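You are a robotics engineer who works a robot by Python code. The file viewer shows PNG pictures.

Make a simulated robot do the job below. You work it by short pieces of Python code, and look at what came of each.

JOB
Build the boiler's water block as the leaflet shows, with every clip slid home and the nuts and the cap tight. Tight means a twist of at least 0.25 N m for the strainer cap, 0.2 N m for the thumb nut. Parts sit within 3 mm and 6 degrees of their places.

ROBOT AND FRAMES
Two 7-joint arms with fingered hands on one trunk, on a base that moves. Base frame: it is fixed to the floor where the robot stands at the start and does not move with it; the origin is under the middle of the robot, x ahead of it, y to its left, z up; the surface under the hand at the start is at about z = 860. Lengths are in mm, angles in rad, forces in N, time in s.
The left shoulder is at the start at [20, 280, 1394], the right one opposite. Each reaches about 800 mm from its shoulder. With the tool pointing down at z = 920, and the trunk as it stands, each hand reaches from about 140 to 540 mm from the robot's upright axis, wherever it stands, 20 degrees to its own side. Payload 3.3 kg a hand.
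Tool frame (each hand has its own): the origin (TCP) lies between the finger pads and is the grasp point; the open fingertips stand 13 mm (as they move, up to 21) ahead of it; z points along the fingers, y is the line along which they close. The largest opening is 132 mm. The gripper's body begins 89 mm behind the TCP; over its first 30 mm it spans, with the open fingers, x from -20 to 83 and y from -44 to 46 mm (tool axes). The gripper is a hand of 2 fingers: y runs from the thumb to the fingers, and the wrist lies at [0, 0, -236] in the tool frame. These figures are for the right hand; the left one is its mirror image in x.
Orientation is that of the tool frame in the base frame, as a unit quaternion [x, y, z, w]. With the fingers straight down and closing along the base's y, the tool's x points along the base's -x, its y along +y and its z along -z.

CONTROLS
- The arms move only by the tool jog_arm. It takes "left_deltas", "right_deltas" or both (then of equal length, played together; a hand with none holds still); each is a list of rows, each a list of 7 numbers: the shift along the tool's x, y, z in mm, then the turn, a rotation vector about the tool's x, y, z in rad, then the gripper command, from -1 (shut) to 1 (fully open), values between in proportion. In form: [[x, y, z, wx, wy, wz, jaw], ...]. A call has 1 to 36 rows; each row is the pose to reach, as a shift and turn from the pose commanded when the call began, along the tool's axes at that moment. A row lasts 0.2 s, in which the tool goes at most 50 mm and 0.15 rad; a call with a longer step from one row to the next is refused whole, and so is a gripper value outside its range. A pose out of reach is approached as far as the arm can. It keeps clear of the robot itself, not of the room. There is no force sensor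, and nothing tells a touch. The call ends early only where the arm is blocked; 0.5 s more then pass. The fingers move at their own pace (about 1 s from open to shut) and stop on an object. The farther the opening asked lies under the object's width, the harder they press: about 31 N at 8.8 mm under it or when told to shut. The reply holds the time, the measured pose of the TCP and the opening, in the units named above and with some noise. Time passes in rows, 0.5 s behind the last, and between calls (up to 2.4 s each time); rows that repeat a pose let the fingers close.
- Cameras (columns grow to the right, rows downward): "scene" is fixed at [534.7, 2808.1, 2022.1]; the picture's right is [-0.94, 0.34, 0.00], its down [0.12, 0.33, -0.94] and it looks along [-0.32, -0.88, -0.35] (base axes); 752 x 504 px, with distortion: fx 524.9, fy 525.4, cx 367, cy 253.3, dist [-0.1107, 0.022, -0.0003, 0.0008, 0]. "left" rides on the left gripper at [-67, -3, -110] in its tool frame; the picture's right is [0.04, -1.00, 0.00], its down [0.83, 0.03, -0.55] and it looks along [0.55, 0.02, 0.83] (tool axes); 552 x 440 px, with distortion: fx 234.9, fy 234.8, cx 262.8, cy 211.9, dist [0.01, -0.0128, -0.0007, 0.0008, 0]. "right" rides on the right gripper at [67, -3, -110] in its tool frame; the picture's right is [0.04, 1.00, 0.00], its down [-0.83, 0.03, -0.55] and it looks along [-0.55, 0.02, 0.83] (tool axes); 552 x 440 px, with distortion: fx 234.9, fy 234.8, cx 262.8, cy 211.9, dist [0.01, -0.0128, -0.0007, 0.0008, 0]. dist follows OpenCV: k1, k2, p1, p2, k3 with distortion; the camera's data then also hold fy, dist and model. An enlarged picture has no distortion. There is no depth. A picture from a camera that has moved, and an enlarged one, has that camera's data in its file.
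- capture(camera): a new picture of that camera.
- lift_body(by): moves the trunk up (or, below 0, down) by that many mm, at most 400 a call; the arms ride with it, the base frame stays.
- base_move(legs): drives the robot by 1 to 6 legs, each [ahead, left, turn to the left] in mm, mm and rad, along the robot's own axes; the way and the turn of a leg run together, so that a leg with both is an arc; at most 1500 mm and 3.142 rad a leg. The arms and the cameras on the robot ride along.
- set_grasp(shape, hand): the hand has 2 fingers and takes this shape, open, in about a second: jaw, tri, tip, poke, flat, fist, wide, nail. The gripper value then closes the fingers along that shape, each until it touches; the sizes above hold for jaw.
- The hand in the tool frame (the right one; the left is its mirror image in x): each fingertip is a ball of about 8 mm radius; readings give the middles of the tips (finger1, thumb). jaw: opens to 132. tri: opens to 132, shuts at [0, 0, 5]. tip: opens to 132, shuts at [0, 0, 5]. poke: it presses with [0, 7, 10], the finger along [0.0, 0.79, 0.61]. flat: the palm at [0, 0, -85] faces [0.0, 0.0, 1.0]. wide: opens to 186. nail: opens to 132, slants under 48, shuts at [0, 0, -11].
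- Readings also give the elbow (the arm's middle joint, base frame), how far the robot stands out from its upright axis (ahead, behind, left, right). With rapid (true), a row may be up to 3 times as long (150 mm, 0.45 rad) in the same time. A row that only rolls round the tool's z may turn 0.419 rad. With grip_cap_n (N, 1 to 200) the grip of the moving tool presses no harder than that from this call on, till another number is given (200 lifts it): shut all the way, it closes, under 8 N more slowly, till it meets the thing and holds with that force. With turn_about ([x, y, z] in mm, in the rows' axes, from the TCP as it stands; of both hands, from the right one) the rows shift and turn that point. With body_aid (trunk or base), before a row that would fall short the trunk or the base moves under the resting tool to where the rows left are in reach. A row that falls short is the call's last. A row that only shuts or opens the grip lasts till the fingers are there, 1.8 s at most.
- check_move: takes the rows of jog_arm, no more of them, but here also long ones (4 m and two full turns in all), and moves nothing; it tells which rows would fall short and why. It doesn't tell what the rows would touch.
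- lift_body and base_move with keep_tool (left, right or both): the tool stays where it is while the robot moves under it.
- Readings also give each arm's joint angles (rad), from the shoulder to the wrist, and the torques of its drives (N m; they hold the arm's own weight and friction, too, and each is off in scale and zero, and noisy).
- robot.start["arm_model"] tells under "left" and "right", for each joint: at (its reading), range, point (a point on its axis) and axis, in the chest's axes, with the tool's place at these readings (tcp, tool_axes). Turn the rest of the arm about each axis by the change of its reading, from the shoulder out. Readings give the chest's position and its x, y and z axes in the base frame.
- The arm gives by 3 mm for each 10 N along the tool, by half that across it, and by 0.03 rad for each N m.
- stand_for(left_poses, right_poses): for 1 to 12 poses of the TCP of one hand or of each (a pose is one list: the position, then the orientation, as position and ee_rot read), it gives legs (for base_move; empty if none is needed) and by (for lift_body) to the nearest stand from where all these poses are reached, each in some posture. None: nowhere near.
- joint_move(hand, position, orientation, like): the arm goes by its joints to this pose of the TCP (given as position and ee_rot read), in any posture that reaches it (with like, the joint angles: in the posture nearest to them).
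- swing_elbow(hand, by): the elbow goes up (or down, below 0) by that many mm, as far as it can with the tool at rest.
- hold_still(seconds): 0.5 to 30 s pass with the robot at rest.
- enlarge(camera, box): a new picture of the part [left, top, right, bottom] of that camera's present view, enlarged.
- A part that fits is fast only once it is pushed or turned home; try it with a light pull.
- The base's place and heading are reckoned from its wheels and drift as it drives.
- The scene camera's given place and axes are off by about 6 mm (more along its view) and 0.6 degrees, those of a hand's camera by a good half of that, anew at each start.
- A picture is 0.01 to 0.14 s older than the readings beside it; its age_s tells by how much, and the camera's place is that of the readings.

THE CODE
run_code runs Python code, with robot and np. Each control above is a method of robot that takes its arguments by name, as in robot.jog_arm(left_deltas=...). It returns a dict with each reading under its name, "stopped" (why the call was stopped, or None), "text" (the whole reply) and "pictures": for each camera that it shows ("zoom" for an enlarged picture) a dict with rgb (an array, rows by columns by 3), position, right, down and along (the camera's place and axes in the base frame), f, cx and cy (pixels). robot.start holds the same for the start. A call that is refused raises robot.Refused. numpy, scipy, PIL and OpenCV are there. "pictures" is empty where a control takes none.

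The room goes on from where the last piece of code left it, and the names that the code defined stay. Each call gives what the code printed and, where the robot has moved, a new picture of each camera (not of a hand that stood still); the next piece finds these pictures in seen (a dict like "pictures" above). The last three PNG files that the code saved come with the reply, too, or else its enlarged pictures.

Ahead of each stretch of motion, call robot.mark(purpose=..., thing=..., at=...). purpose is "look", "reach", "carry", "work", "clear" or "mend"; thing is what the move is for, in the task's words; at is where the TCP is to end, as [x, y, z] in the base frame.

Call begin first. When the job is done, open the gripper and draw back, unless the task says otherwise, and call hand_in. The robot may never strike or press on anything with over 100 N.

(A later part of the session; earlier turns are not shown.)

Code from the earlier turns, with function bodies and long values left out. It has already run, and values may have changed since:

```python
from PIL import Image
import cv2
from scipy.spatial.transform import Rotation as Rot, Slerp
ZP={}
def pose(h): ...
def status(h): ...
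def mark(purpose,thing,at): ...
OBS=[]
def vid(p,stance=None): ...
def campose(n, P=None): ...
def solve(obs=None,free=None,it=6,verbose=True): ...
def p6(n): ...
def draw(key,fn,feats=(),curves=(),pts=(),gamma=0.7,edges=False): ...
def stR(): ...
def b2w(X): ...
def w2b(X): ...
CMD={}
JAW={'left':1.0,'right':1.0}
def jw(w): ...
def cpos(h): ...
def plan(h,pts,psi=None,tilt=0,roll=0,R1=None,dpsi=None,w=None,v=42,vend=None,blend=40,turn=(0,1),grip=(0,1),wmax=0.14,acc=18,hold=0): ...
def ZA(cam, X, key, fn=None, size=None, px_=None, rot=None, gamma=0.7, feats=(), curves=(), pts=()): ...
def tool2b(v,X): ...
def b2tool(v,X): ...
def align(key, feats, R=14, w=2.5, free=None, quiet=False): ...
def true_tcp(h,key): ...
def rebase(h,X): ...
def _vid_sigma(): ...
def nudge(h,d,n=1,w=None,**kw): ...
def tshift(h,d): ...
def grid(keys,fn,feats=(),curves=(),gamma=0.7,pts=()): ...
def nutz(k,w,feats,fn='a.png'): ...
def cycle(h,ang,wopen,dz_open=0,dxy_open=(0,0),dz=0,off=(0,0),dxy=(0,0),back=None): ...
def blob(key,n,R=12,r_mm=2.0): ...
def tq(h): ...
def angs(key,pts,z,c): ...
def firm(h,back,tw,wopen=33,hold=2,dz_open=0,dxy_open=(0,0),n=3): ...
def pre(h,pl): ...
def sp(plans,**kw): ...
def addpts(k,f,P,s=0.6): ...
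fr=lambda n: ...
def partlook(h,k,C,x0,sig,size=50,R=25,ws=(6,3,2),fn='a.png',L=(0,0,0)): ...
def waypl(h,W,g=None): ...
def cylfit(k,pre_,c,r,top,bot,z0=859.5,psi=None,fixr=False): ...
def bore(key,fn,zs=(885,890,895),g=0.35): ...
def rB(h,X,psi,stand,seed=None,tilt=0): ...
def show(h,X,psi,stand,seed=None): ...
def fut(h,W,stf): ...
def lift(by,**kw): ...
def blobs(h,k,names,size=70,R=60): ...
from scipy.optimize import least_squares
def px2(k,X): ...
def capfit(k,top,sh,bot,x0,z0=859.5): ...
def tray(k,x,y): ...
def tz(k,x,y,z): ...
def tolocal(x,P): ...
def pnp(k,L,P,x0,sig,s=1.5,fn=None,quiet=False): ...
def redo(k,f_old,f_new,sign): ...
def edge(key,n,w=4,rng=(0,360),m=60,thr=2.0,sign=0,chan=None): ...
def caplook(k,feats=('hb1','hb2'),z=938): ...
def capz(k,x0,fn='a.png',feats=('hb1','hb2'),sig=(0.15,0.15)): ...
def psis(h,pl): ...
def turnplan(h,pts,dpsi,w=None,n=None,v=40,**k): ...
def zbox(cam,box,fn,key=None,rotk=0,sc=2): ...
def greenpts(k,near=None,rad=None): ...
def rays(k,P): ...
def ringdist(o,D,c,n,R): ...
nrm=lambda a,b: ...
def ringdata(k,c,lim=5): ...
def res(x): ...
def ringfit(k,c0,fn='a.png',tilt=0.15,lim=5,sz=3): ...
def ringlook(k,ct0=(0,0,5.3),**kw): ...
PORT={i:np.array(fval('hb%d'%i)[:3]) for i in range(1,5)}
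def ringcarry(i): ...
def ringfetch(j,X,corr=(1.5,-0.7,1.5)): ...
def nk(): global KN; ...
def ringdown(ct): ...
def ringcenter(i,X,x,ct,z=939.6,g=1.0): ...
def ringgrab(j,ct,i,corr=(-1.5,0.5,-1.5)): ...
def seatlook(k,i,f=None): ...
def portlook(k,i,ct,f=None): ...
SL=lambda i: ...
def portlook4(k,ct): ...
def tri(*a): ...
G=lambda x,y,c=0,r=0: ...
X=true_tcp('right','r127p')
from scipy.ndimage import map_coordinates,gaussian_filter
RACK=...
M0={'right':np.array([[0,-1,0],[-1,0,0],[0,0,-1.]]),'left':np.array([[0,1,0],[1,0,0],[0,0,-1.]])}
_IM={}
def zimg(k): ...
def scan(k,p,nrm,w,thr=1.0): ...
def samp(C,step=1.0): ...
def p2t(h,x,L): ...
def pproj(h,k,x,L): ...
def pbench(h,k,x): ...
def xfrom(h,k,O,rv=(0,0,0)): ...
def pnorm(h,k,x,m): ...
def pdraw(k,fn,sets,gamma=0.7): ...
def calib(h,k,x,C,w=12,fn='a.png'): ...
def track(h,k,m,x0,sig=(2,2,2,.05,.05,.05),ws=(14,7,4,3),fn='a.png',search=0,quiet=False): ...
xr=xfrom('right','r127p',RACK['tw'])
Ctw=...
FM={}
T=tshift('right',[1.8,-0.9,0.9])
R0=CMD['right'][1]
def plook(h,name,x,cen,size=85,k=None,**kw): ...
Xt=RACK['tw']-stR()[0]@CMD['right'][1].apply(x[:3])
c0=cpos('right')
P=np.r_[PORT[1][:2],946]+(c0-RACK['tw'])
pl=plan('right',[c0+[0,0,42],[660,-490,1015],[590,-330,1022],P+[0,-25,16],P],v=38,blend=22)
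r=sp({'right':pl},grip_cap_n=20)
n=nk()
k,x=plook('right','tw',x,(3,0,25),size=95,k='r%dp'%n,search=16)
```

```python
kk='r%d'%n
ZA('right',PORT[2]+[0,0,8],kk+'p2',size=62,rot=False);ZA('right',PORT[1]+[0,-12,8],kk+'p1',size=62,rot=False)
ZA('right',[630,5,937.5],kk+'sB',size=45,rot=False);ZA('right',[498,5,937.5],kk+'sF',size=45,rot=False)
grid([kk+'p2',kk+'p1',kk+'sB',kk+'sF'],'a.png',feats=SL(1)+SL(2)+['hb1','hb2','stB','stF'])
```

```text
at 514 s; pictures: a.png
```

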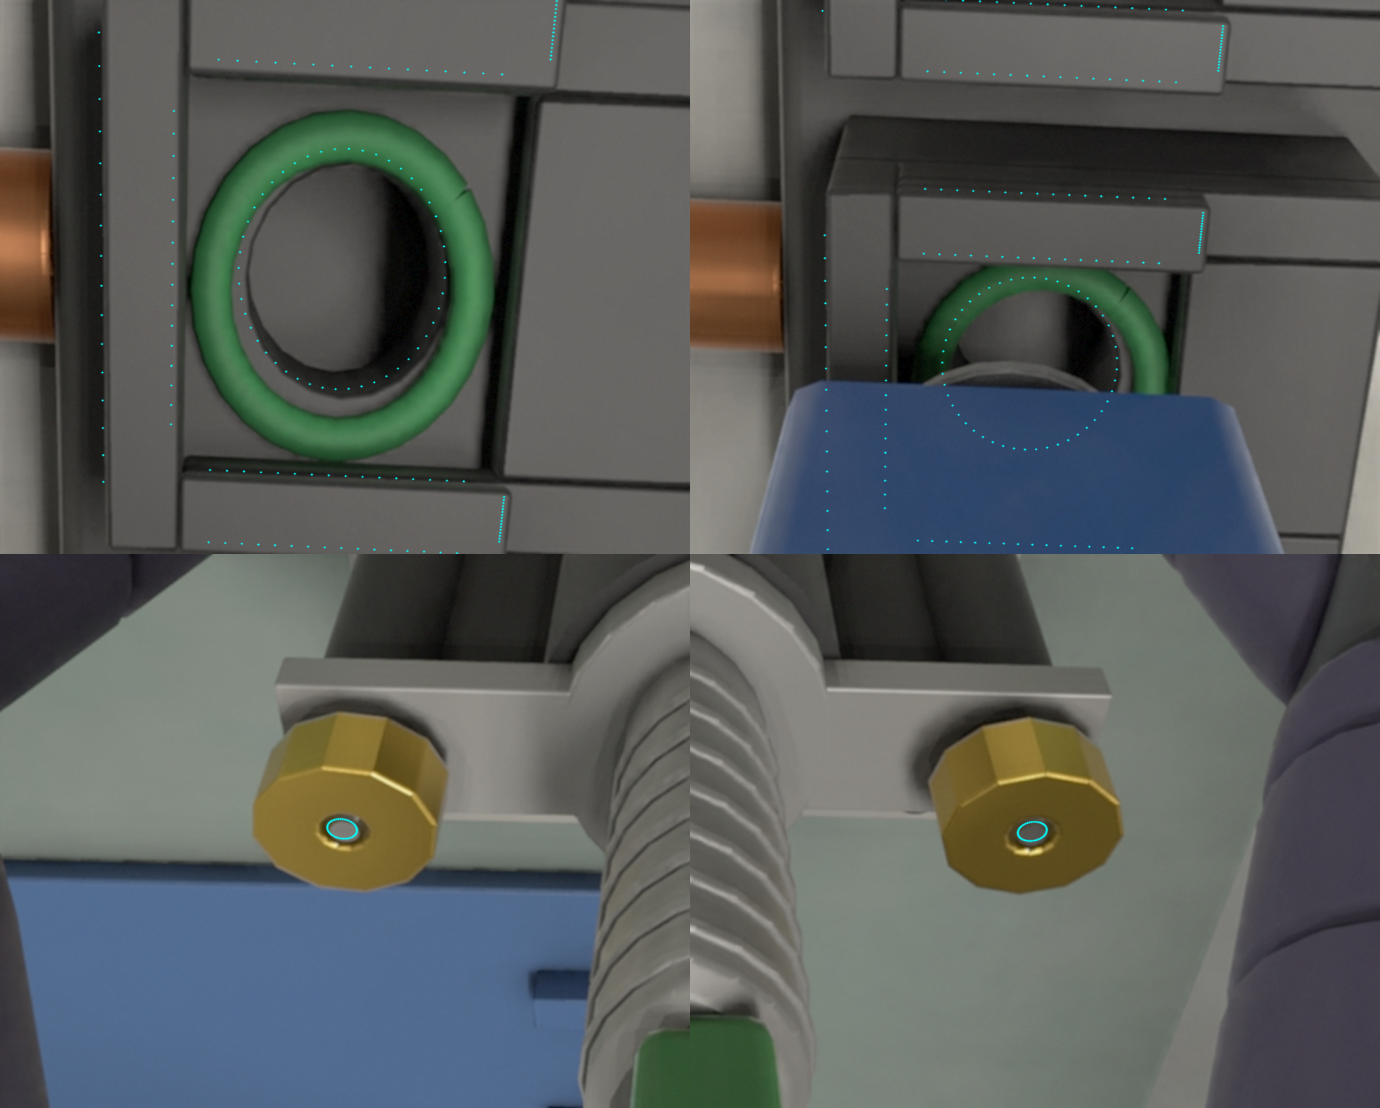

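```python
def vfit(h,items,R=20,fn='b.png',ws=(4,2.5)):
    "items: [(key,[feat or (feat,rng)])]"
    v=vid(ZP[items[0][0]]);_vid_sigma()
    for j,(k,F) in enumerate(items): align(k,F,R=R if j==0 else 7,quiet=True)
    for w in ws:
        OBS[:]=[o for o in OBS if not(o['v']==v and o['key'] in [k for k,_ in items])]
        for k,F in items:
            for f in F: edge(k,f if isinstance(f,str) else f[0],w=w,rng=(0,360) if isinstance(f,str) else f[1])
        solve([o for o in OBS if o['v']==v],lambda n:n.startswith(v+'_'),verbose=w==ws[-1])
    p6(v)
    if fn: grid([k for k,_ in items],fn,feats=list({f if isinstance(f,str) else f[0] for _,F in items for f in F}))
    return true_tcp(h,items[0][0])
X=vfit('right',[(kk+'p2',['riL2','riR2','rfL2','rfR2','hb2']),(kk+'p1',['roL2','roR1','riR1','rfR1','rfL2']),(kk+'sB',['stB']),(kk+'sF',['stF'])])
print([(o['f'],round(o['med'],2)) for o in OBS if o['v']==vid(ZP[kk+'p2'])])
O,rv=pbench('right',k,x);print('flange',O-PORT[1],np.degrees(rv))
```

```text
obs 12 median rms 0.59 worst [('r129p2', 'riL2', 5.3), ('r129p1', 'riR1', 3.4), ('r129p2', 'hb2', 3.0), ('r129p1', 'roR1', 1.4), ('r129p2', 'riR2', 0.8)]
v154 [ 0.08 -0.77 -0.06] mrad [-0.   -1.05  1.31] +- [0.04 0.03 0.06 0.5  0.55 0.17]
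right true tcp [ 572.04 -125.18  993.92]  -cmd [ 4.22  1.37 -0.6 ]  reading-true [ 0.05  0.26 -0.16] rot-cmd mrad [-2.69  4.43 -2.63]
[('riL2', 5.26), ('riR2', 0.81), ('rfL2', 0.54), ('rfR2', 0.28), ('hb2', 3.05), ('roL2', 0.45), ('roR1', 1.36), ('riR1', 3.39), ('rfR1', 0.57), ('rfL2', 0.32), ('stB', 0.48), ('stF', 0.37)]
flange [ 3.93  1.42 34.93] [ 0.23 -0.58 -0.26]
at 514 s; pictures: b.png
```

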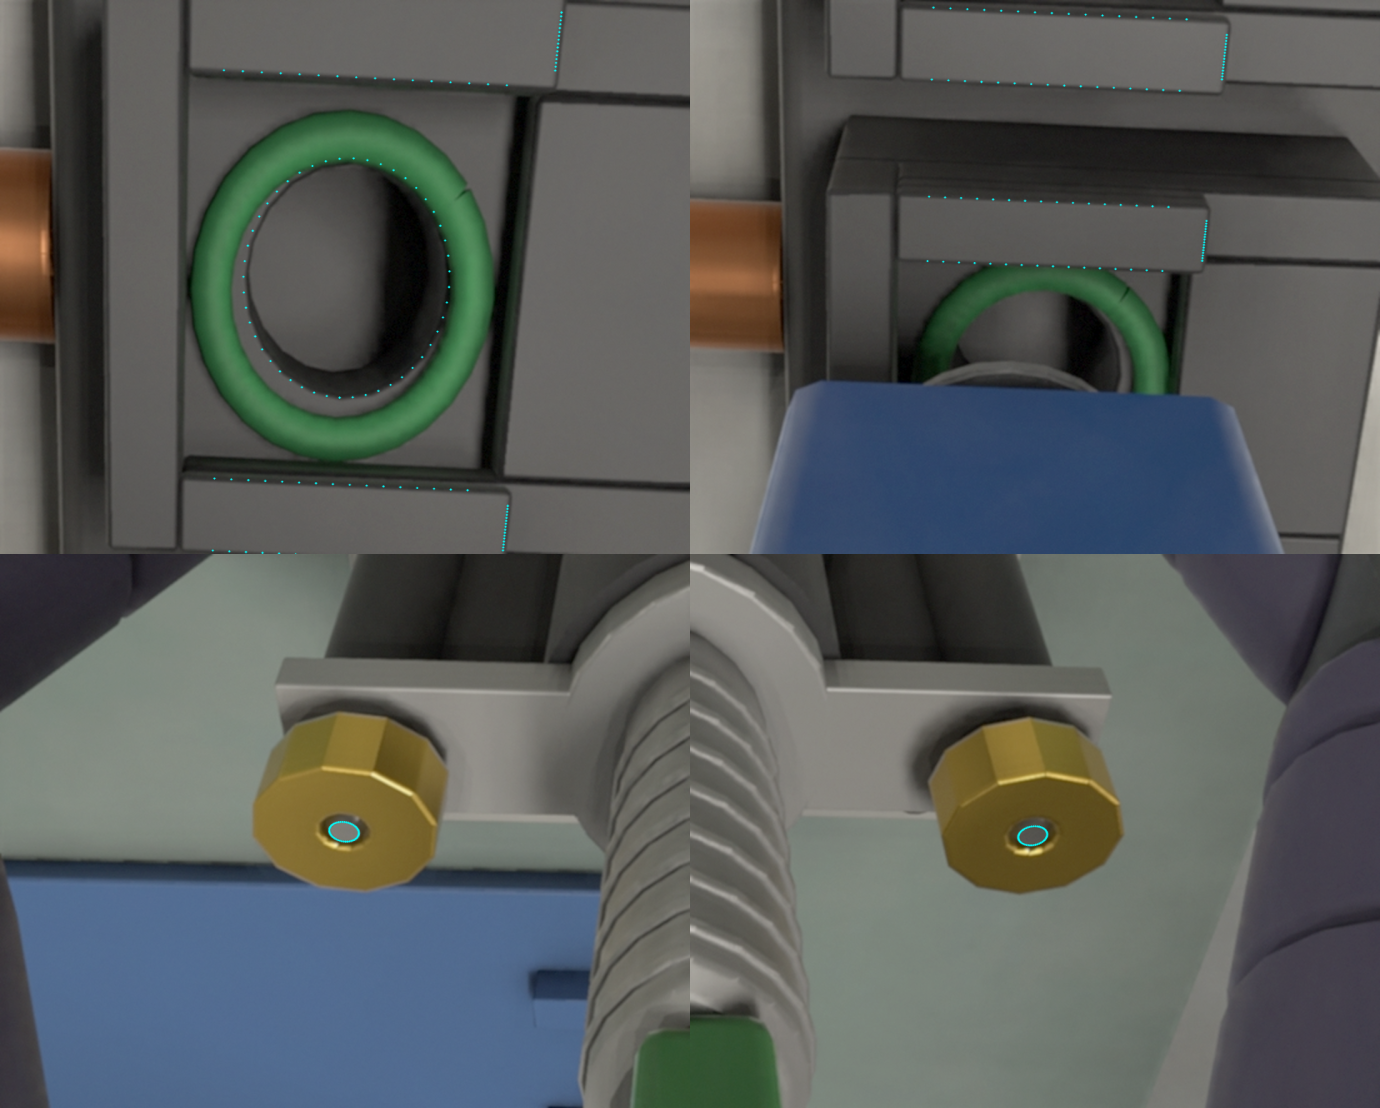

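```python
zbox('scene',[184,244,202,262],'a.png',key='s%db'%n)
draw('s%db'%n,'a.png',gamma=0.45,pts=[O,O+[0,0,-10],O+[0,0,-20],O+[-14.2,0,0],O+[-18.7,16.5,14],O+[-18.7,16.5,54],PORT[1]+[-35.7,21.6,6.8],[498,5,937.5]])
print(ZP['s%db'%n]['f'],ZP['s%db'%n]['rgb'].shape)
```

```text
Traceback (most recent call last):
  File "code223", line 2, in <module>
    draw('s%db'%n,'a.png',gamma=0.45,pts=[O,O+[0,0,-10],O+[0,0,-20],O+[-14.2,0,0],O+[-18.7,16.5,14],O+[-18.7,16.5,54],PORT[1]+[-35.7,21.6,6.8],[498,5,937.5]])
    ~~~~^^^^^^^^^^^^^^^^^^^^^^^^^^^^^^^^^^^^^^^^^^^^^^^^^^^^^^^^^^^^^^^^^^^^^^^^^^^^^^^^^^^^^^^^^^^^^^^^^^^^^^^^^^^^^^^^^^^^^^^^^^^^^^^^^^^^^^^^^^^^^^^^^^^^^^
KeyError: 's129b'
at 514 s; pictures: a.png
```

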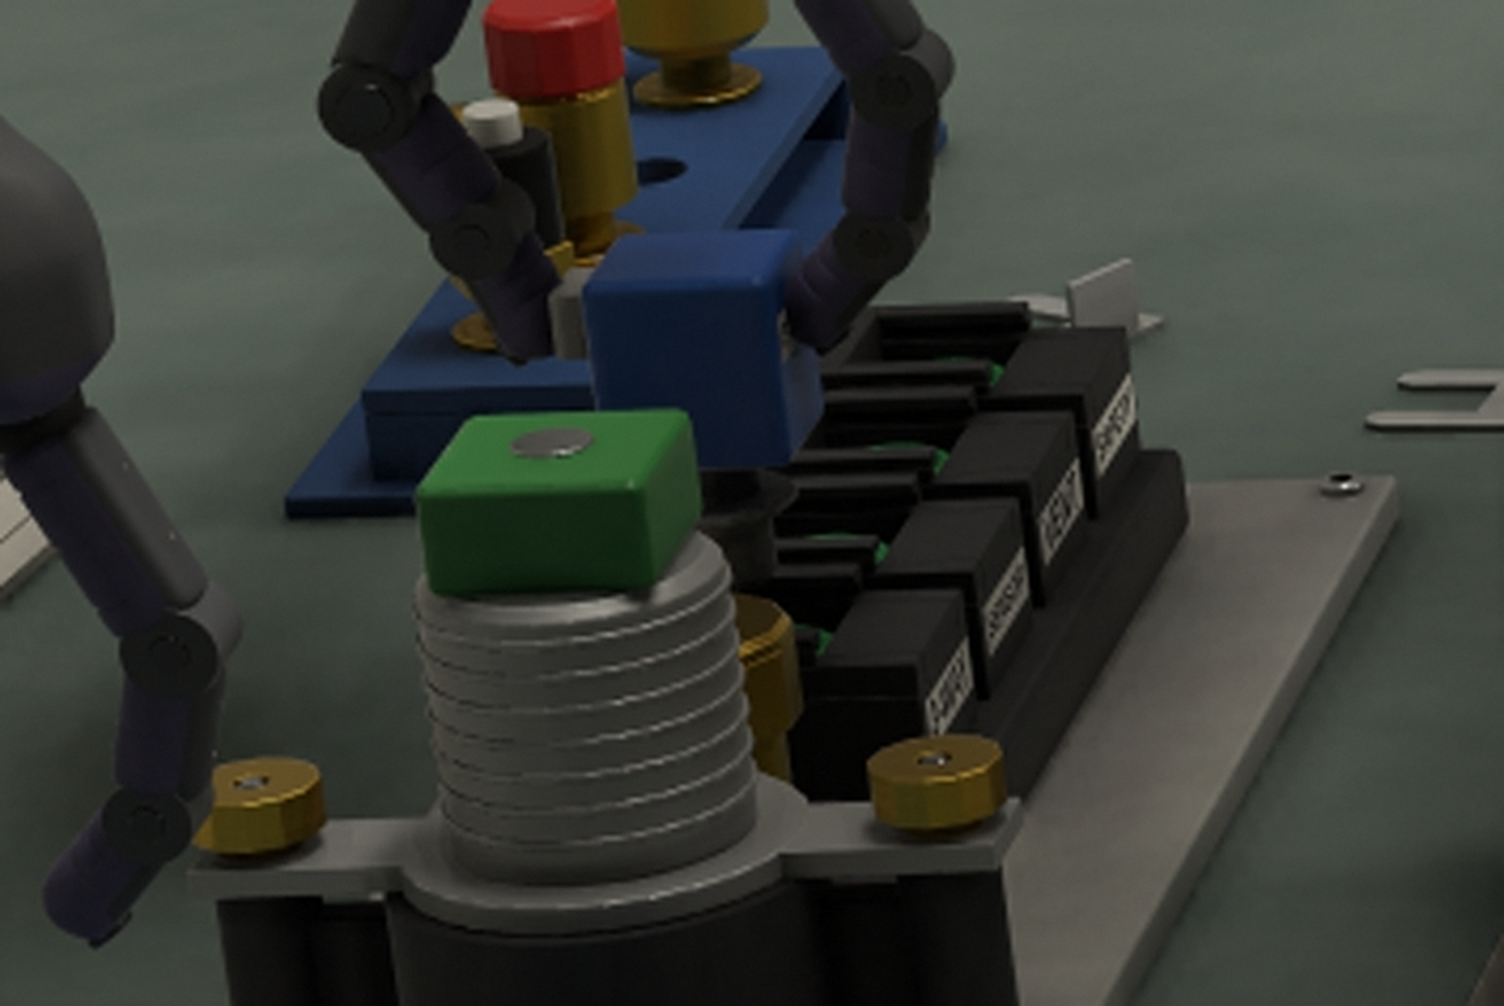

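```python
def setpart(h,k,x,Od,rvd=(0,0,0),g=1.0,gr=0.7,n=2,jaw=None,run=True,**kw):
    "move so that the held part's origin goes to Od (bench), tilt to rvd"
    O,rv=pbench(h,k,x);Xt=tool2b(vid(ZP[k]),np.zeros(3))[0];rebase(h,Xt);c0=cpos(h);p0,R0=CMD[h]
    dr=(np.array(rvd,float)-rv)*gr;D=Rot.from_rotvec(dr);X1=np.array(Od,float)+D.apply(Xt-O);d=(X1-Xt)*[g,g,1]
    Mb=stR()[0];drw=Mb.T@dr;print('move',d.round(2),'turn deg',np.degrees(dr).round(2))
    pl=[]
    for i in range(n):
        s=(i+1)/n;sl=min(1,(i+1)/max(1,np.ceil(n/2)))
        pl.append((b2w(c0+d*[sl,sl,s]),Rot.from_rotvec(drw*sl)*R0,JAW[h] if jaw is None else jaw))
    return sp({h:pl},**kw) if run else pl
r=setpart('right',k,x,np.r_[PORT[1][:2]+[0,-0.1],933.5],n=2,grip_cap_n=20)
def look1(x,name='tw',cen=(3,0,25)):
    kk='r%d'%nk()
    ZA('right',PORT[2]+[0,0,8],kk+'p2',size=62,rot=False);ZA('right',PORT[1]+[0,-12,8],kk+'p1',size=62,rot=False)
    ZA('right',[630,5,937.5],kk+'sB',size=45,rot=False);ZA('right',[498,5,937.5],kk+'sF',size=45,rot=False)
    X=vfit('right',[(kk+'p2',['riR2','rfL2','rfR2',('hc2',(20,160))]),(kk+'p1',['roL2','roR1','rfR1','rfL2']),(kk+'sB',['stB']),(kk+'sF',['stF'])])
    k,x=plook('right',name,x,cen,size=95,k=kk+'p',search=10);O,rv=pbench('right',k,x);print('flange',(O-PORT[1]).round(2),np.degrees(rv).round(2));return k,x
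k,x=look1(x)
```

```text
Traceback (most recent call last):
  File "code224", line 11, in <module>
    r=setpart('right',k,x,np.r_[PORT[1][:2]+[0,-0.1],933.5],n=2,grip_cap_n=20)
  File "code224", line 3, in setpart
    O,rv=pbench(h,k,x);Xt=tool2b(vid(ZP[k]),np.zeros(3))[0];rebase(h,Xt);c0=cpos(h);p0,R0=CMD[h]
         ~~~~~~^^^^^^^
  File "code218", line 31, in pbench
    Q=tool2b(vid(ZP[k]),p2t(h,x,np.r_[np.zeros((1,3)),np.eye(3)]));return Q[0],Rot.from_matrix((Q[1:]-Q[0]).T).as_rotvec()
TypeError: 'numpy.ndarray' object is not callable
at 514 s; pictures: none, as the robot has not moved
```

```python
for n_ in ['tool2b','vid','p2t','pbench','Rot','ZP','zbox','draw','px2','b2tool']: print(n_,type(globals()[n_]))
print(k,x,n,kk)
import traceback
try: print(pbench('right',k,x))
except Exception: traceback.print_exc()
```

```text
tool2b <class 'function'>
vid <class 'function'>
p2t <class 'function'>
pbench <class 'function'>
Rot <class 'type'>
ZP <class 'dict'>
zbox <class 'function'>
draw <class 'function'>
px2 <class 'function'>
b2tool <class 'function'>
r129p [-0.58  3.97 48.93  0.01 -0.01  0.01] 129 r129
Traceback (most recent call last):
  File "code225", line 4, in <module>
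    try: print(pbench('right',k,x))
               ~~~~~~^^^^^^^^^^^^^
  File "code218", line 31, in pbench
    Q=tool2b(vid(ZP[k]),p2t(h,x,np.r_[np.zeros((1,3)),np.eye(3)]));return Q[0],Rot.from_matrix((Q[1:]-Q[0]).T).as_rotvec()
  File "<string>", line 19, in tool2b
  File "<string>", line 30, in campose
TypeError: 'numpy.ndarray' object is not callable
at 514 s; pictures: none, as the robot has not moved
```

```python
import dis,types
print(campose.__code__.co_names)
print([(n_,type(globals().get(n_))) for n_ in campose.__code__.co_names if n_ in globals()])
dis.dis(campose)
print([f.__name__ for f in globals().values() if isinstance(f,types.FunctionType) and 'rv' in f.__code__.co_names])
```

```text
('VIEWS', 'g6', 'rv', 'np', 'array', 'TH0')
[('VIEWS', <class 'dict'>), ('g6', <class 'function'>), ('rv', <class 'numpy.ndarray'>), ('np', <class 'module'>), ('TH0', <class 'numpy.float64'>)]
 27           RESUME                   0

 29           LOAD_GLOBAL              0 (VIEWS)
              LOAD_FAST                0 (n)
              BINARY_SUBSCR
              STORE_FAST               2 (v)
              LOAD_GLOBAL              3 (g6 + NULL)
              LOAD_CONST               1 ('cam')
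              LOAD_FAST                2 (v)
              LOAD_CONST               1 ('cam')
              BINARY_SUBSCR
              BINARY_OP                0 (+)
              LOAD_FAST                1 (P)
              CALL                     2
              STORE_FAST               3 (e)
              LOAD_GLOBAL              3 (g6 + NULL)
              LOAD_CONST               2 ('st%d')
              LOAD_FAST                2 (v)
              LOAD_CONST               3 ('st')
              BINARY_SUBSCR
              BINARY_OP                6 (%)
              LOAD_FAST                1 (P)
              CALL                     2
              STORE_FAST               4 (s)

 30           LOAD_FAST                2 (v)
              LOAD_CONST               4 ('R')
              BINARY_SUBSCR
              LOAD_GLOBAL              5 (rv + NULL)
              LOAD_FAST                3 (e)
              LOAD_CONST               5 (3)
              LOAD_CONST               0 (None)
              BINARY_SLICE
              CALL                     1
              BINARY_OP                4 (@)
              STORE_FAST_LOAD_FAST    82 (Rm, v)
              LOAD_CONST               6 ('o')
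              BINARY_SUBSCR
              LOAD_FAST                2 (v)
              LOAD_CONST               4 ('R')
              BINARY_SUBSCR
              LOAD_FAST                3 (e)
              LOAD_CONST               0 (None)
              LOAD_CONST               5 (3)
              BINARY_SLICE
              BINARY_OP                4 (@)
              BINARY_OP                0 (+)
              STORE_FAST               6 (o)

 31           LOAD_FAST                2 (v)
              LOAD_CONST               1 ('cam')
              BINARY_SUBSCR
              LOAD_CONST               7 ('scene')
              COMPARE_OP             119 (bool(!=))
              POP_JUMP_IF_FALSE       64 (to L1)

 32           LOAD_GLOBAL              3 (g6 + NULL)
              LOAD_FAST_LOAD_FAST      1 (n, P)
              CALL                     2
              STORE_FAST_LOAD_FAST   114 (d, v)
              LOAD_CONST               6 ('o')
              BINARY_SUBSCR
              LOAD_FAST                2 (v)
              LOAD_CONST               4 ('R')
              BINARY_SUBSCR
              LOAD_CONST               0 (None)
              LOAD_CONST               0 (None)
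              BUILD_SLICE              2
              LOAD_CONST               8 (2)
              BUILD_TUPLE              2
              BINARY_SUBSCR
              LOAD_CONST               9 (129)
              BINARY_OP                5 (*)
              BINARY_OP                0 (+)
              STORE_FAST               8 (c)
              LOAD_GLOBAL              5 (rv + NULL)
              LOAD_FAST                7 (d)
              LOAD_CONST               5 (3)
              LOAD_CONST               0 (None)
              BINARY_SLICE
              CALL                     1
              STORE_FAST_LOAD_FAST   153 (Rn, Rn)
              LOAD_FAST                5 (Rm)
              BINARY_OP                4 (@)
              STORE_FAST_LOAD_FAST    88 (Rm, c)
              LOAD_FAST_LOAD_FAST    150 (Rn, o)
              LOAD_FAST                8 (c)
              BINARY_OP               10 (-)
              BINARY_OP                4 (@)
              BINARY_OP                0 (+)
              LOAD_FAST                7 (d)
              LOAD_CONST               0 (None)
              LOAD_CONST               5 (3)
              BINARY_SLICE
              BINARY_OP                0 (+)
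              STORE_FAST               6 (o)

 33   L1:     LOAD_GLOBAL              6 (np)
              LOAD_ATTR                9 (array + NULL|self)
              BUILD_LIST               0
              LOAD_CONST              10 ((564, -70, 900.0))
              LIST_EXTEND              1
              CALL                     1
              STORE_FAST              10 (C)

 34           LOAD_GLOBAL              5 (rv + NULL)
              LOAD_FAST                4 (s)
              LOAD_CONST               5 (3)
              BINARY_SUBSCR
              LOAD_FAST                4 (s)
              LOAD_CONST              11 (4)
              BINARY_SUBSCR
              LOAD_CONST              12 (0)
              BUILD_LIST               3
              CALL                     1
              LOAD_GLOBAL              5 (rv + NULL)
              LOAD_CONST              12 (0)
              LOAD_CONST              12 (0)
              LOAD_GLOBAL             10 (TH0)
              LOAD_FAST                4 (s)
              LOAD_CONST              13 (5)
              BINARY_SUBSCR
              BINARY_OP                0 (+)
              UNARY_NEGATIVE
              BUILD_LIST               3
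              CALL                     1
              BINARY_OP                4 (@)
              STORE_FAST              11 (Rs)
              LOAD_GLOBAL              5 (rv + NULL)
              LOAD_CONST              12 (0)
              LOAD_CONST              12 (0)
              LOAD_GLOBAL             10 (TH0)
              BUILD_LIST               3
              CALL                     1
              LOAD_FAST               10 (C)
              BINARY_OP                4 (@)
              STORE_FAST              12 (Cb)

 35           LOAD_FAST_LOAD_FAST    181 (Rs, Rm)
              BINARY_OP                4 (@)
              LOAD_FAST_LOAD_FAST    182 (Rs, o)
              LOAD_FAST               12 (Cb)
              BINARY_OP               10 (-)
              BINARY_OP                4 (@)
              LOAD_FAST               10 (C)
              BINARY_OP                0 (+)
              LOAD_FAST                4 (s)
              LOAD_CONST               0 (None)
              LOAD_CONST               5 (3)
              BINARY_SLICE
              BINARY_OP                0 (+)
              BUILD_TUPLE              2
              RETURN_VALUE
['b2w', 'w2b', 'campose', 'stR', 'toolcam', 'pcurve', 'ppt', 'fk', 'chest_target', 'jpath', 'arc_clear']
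at 514 s; pictures: none, as the robot has not moved
```

```python
def rv(a): return Rot.from_rotvec(np.asarray(a,float)).as_matrix()
print(pbench('right',k,x)[0]-PORT[1]);status('right')
FUN={n_:f for n_,f in globals().items() if isinstance(f,types.FunctionType)}
print(sorted(n_ for n_ in FUN if len(n_)<=4))
used=set().union(*[set(f.__code__.co_names) for f in FUN.values()])
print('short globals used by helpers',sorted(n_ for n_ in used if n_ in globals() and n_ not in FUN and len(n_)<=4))
```

```text
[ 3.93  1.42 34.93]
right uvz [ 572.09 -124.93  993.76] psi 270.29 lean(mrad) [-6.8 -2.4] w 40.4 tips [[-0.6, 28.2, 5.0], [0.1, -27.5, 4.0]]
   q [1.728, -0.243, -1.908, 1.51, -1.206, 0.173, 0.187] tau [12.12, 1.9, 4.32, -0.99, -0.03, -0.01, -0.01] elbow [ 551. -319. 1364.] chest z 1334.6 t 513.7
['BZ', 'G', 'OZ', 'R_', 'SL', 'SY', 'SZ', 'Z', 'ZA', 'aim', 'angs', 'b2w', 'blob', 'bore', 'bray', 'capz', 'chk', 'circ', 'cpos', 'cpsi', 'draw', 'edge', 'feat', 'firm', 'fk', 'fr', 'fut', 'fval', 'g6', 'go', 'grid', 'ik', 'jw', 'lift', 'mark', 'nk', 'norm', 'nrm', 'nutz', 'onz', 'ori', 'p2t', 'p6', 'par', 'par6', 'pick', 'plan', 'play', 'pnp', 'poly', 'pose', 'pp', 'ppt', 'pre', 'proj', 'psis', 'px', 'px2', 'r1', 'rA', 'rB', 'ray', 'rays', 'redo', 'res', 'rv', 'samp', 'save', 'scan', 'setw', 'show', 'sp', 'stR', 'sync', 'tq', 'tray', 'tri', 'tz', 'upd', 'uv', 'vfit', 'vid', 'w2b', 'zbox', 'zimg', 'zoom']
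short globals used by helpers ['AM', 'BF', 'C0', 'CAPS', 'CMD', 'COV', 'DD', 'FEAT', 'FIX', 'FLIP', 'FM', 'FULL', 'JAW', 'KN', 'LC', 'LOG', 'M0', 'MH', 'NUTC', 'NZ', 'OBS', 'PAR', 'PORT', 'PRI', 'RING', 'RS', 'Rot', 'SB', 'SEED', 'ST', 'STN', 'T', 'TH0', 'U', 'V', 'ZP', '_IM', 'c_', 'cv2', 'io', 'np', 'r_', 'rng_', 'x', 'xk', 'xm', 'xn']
at 514 s; pictures: none, as the robot has not moved
```

```python
def look1(x,name='tw',cen=(3,0,25)):
    kk='r%d'%nk()
    ZA('right',PORT[2]+[0,0,8],kk+'p2',size=62,rot=False);ZA('right',PORT[1]+[0,-12,8],kk+'p1',size=62,rot=False)
    ZA('right',[630,5,937.5],kk+'sB',size=45,rot=False);ZA('right',[498,5,937.5],kk+'sF',size=45,rot=False)
    X=vfit('right',[(kk+'p2',['riR2','rfL2','rfR2',('hc2',(20,160))]),(kk+'p1',['roL2','roR1','rfR1','rfL2']),(kk+'sB',['stB']),(kk+'sF',['stF'])])
    k,x=plook('right',name,x,cen,size=95,k=kk+'p',search=10);O,tl=pbench('right',k,x);print('flange',(O-PORT[1]).round(2),np.degrees(tl).round(2));return k,x
r=setpart('right',k,x,np.r_[PORT[1][:2]+[0,-0.1],933.5],n=2,grip_cap_n=20)
k,x=look1(x)
```

```text
move [ -3.59  -1.37 -11.53] turn deg [-0.16  0.41  0.19]
right uvz [ 566.94 -127.64  983.46] psi 270.29 lean(mrad) [-14.  -2.] w 40.4 tips [[-0.6, 28.2, 5.0], [0.1, -27.5, 4.0]]
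   q [1.7, -0.237, -1.922, 1.517, -1.194, 0.152, 0.188] tau [12.01, 1.47, 3.65, -0.54, -0.04, 0.05, -0.03] elbow [ 552. -321. 1362.] chest z 1334.6 t 515.2
   meas-cmd [-1.51 -1.08  1.07] rot mrad [ 0.77  6.91 -5.25] rows 2
obs 10 median rms 0.76 worst [('r130p2', 'hc2', 2.5), ('r130p1', 'roL2', 1.2), ('r130p2', 'rfR2', 1.0), ('r130p1', 'roR1', 0.9), ('r130p1', 'rfR1', 0.8)]
v155 [ 0.9  -1.36  0.88] mrad [ 1.14 -2.1   2.86] +- [0.04 0.03 0.06 0.5  0.52 0.16]
right true tcp [ 567.52 -127.07  983.41]  -cmd [-0.94 -0.52  1.02]  reading-true [-0.57 -0.57  0.05] rot-cmd mrad [ 1.8   6.08 -5.57]
tool [-0.56  4.13 48.55] [ 0.35 -0.71  0.22] sd [0.08 0.1  0.1 ] [0.13 0.14 0.14] med 0.41 inl 0.78 | bench [ 562.76 -126.53  934.91] [0.71 0.38 0.05]
flange [-1.18 -0.4  24.84] [0.71 0.38 0.05]
at 515 s; pictures: scene, right, b.png, a.png
```

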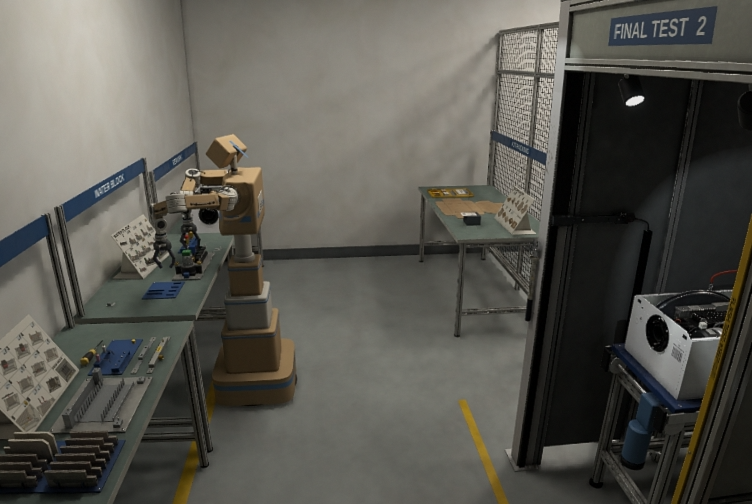

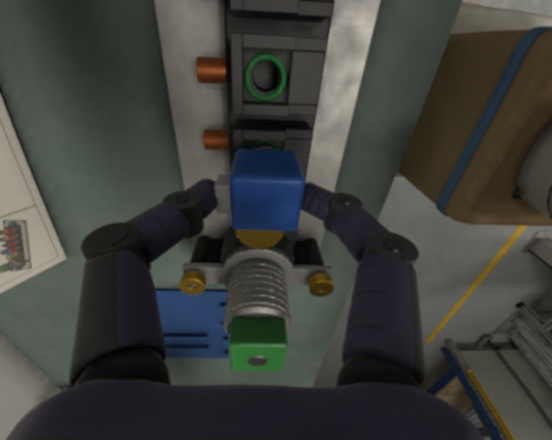

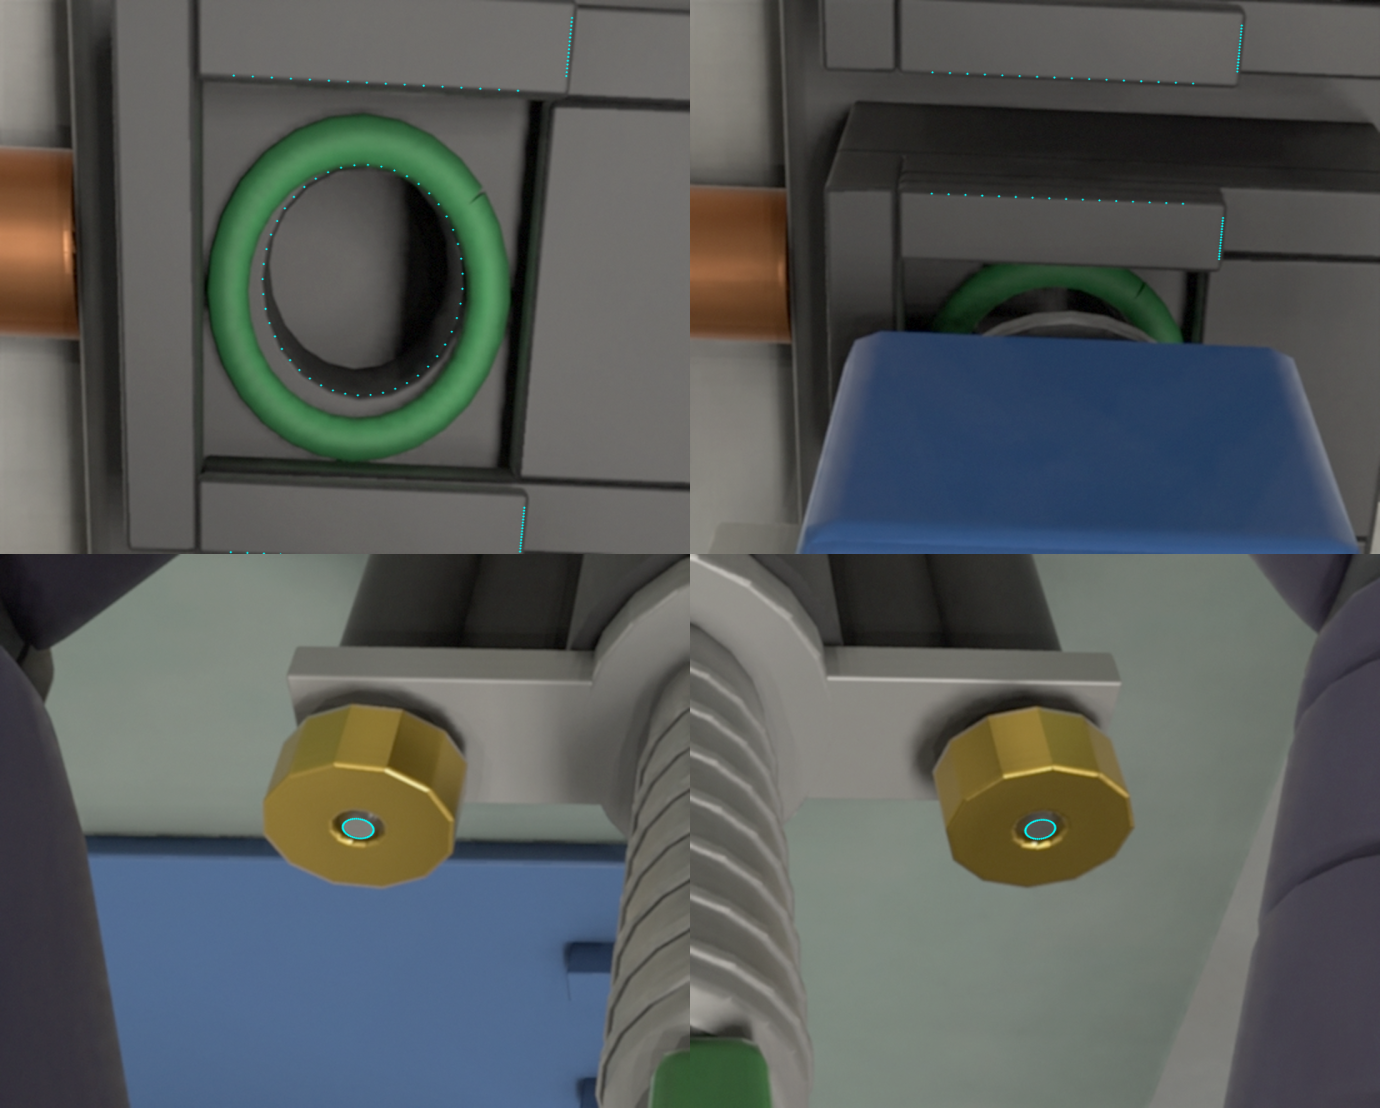

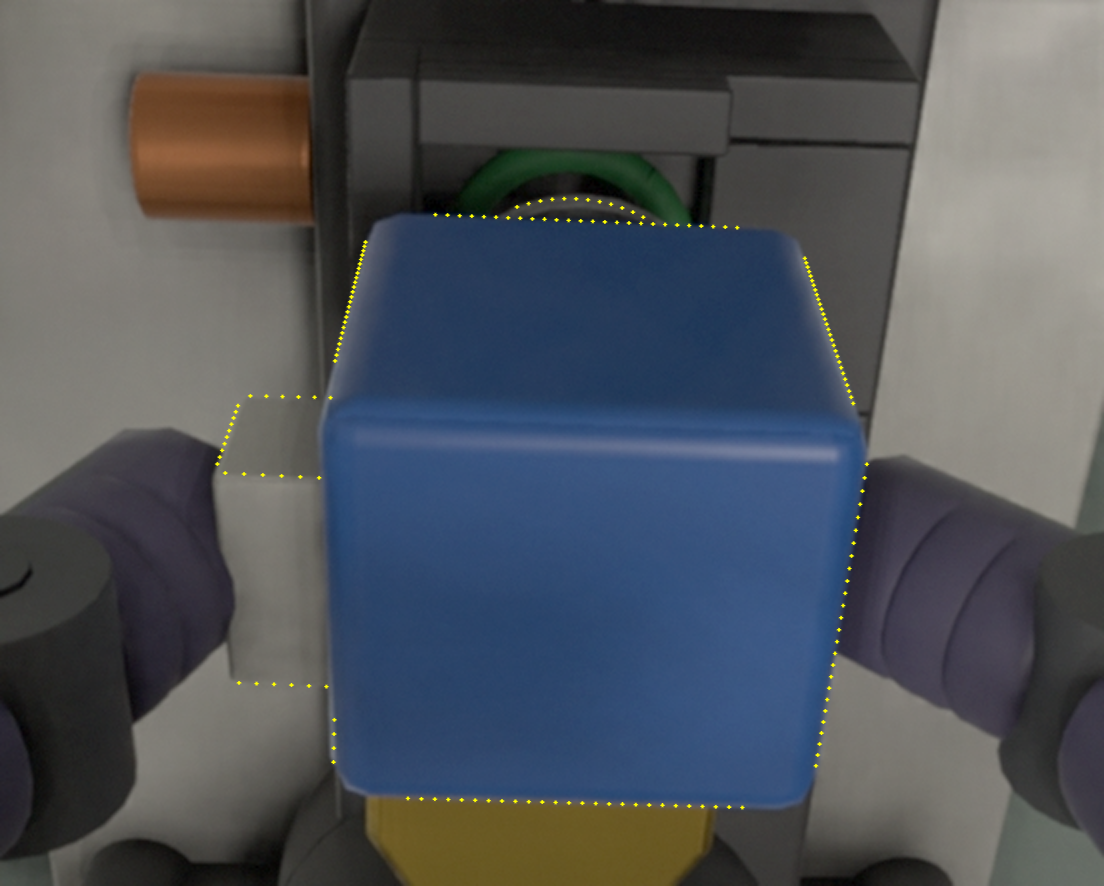

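```python
r=setpart('right',k,x,np.r_[PORT[1][:2]+[0,-0.15],921],gr=0,n=4,grip_cap_n=20)
k,x=look1(x)
```

```text
move [  1.18   0.25 -13.91] turn deg [-0. -0. -0.]
right uvz [ 568.56 -127.06  969.46] psi 270.29 lean(mrad) [-14.  -2.] w 40.4 tips [[-0.6, 28.2, 5.0], [0.1, -27.5, 4.0]]
   q [1.672, -0.246, -1.946, 1.491, -1.176, 0.134, 0.173] tau [12.24, 1.44, 3.6, -0.51, -0.09, 0.01, -0.04] elbow [ 553. -320. 1351.] chest z 1334.6 t 516.3
   meas-cmd [-0.14 -0.24 -0.04] rot mrad [ 0.77  6.91 -5.25] rows 4
obs 10 median rms 0.98 worst [('r131p2', 'hc2', 2.5), ('r131p1', 'roL2', 1.4), ('r131p2', 'rfR2', 1.1), ('r131p1', 'rfR1', 1.0), ('r131p1', 'roR1', 0.7)]
v156 [ 0.64 -0.16 -0.22] mrad [1.5  0.22 2.74] +- [0.03 0.02 0.05 0.45 0.48 0.16]
right true tcp [ 568.64 -127.42  970.81]  -cmd [-0.06 -0.6   1.31]  reading-true [-0.08  0.36 -1.35] rot-cmd mrad [ 1.64  6.42 -6.12]
tool [-1.02  4.22 48.53] [ 0.34 -1.42 -0.19] sd [0.07 0.1  0.1 ] [0.13 0.12 0.13] med 0.45 inl 0.84 | bench [ 563.78 -126.42  922.33] [1.42 0.41 0.42]
flange [-0.16 -0.29 12.26] [1.42 0.41 0.42]
at 516 s; pictures: scene, right, b.png, a.png
```

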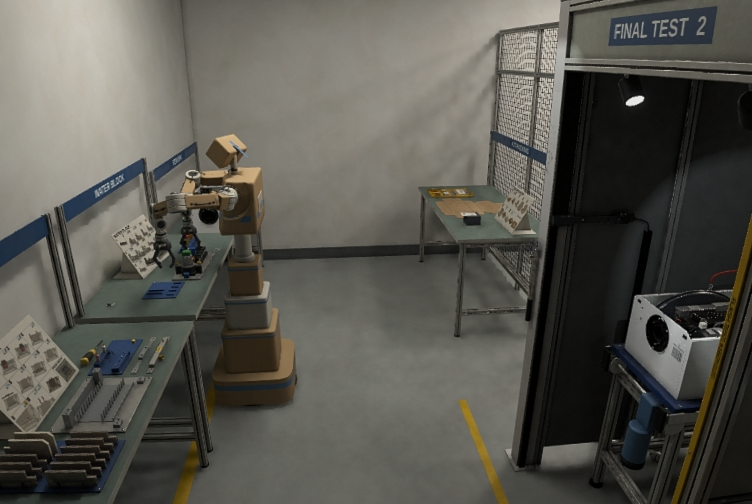

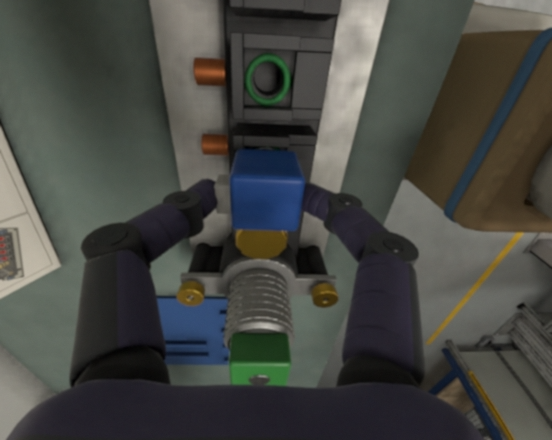

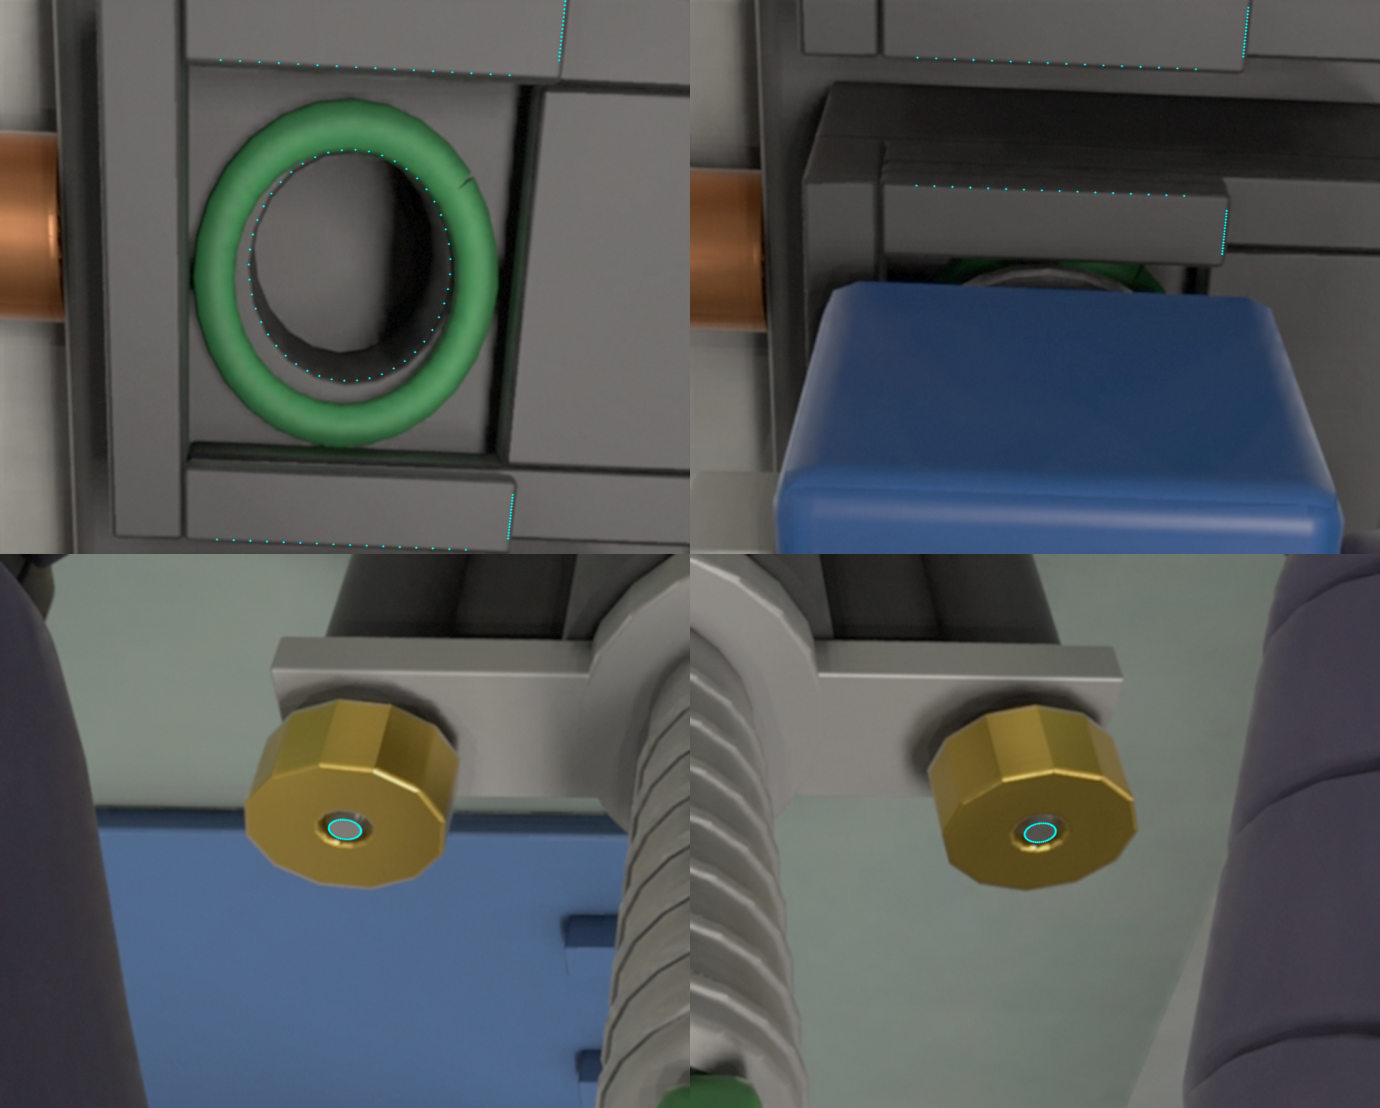

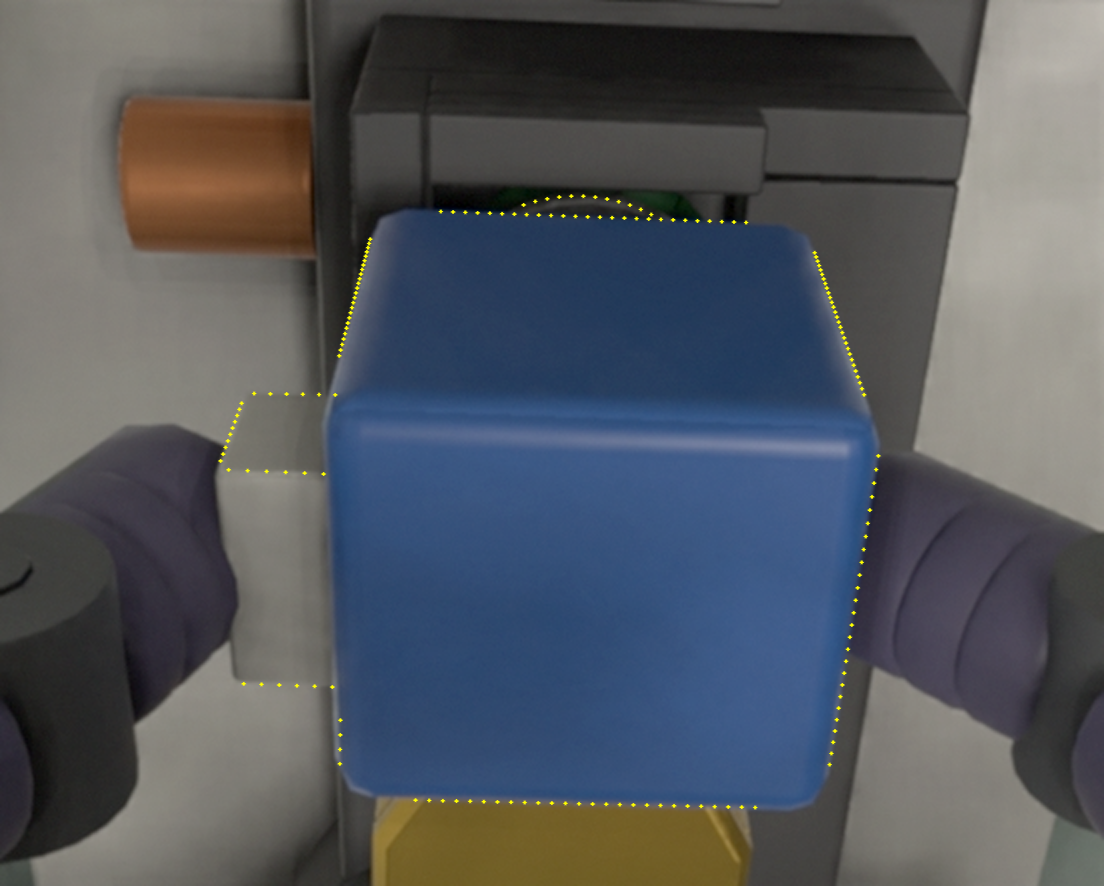

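```python
mark('work','press the 3-way valve home',[568,-126.4,962])
rebase('right',true_tcp('right',k));r=nudge('right',[0,0.9,-11.3],3,grip_cap_n=20)
k,x=look1(x)
```

```text
right true tcp [ 568.64 -127.42  970.81]  -cmd [-0.06 -0.6   1.31]  reading-true [-0.08  0.36 -1.35] rot-cmd mrad [ 1.64  6.42 -6.12]
right uvz [ 566.68 -126.66  962.06] psi 270.44 lean(mrad) [-8.8   1.59] w 40.7 tips [[-0.6, 28.2, 5.0], [0.1, -27.5, 4.0]]
   q [1.651, -0.253, -1.962, 1.478, -1.166, 0.117, 0.169] tau [8.46, 0.8, 2.16, 0.11, -0.06, 0.42, 0.0] elbow [ 552. -316. 1342.] chest z 1334.8 t 517.2
   meas-cmd [-1.96 -0.14  2.55] rot mrad [ 4.39  1.72 -2.46] rows 3
obs 10 median rms 0.7 worst [('r132p2', 'hc2', 2.3), ('r132p1', 'roL2', 1.3), ('r132p2', 'rfR2', 1.0), ('r132p1', 'rfR1', 0.7), ('r132p1', 'roR1', 0.7)]
v157 [ 0.09 -1.42 -2.14] mrad [-1.35  0.07  1.53] +- [0.02 0.01 0.05 0.41 0.44 0.15]
right true tcp [ 567.89 -126.55  961.97]  -cmd [-0.75 -0.03  2.46]  reading-true [-1.21 -0.11  0.09] rot-cmd mrad [ 1.64  2.58 -6.99]
tool [-0.38  3.86 47.82] [ 0.76 -0.64 -0.12] sd [0.07 0.1  0.09] [0.13 0.13 0.14] med 0.39 inl 0.82 | bench [ 563.59 -126.18  914.19] [ 0.64 -0.23  0.3 ]
flange [-0.35 -0.06  4.11] [ 0.64 -0.23  0.3 ]
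at 517 s; pictures: scene, right, b.png, a.png
```

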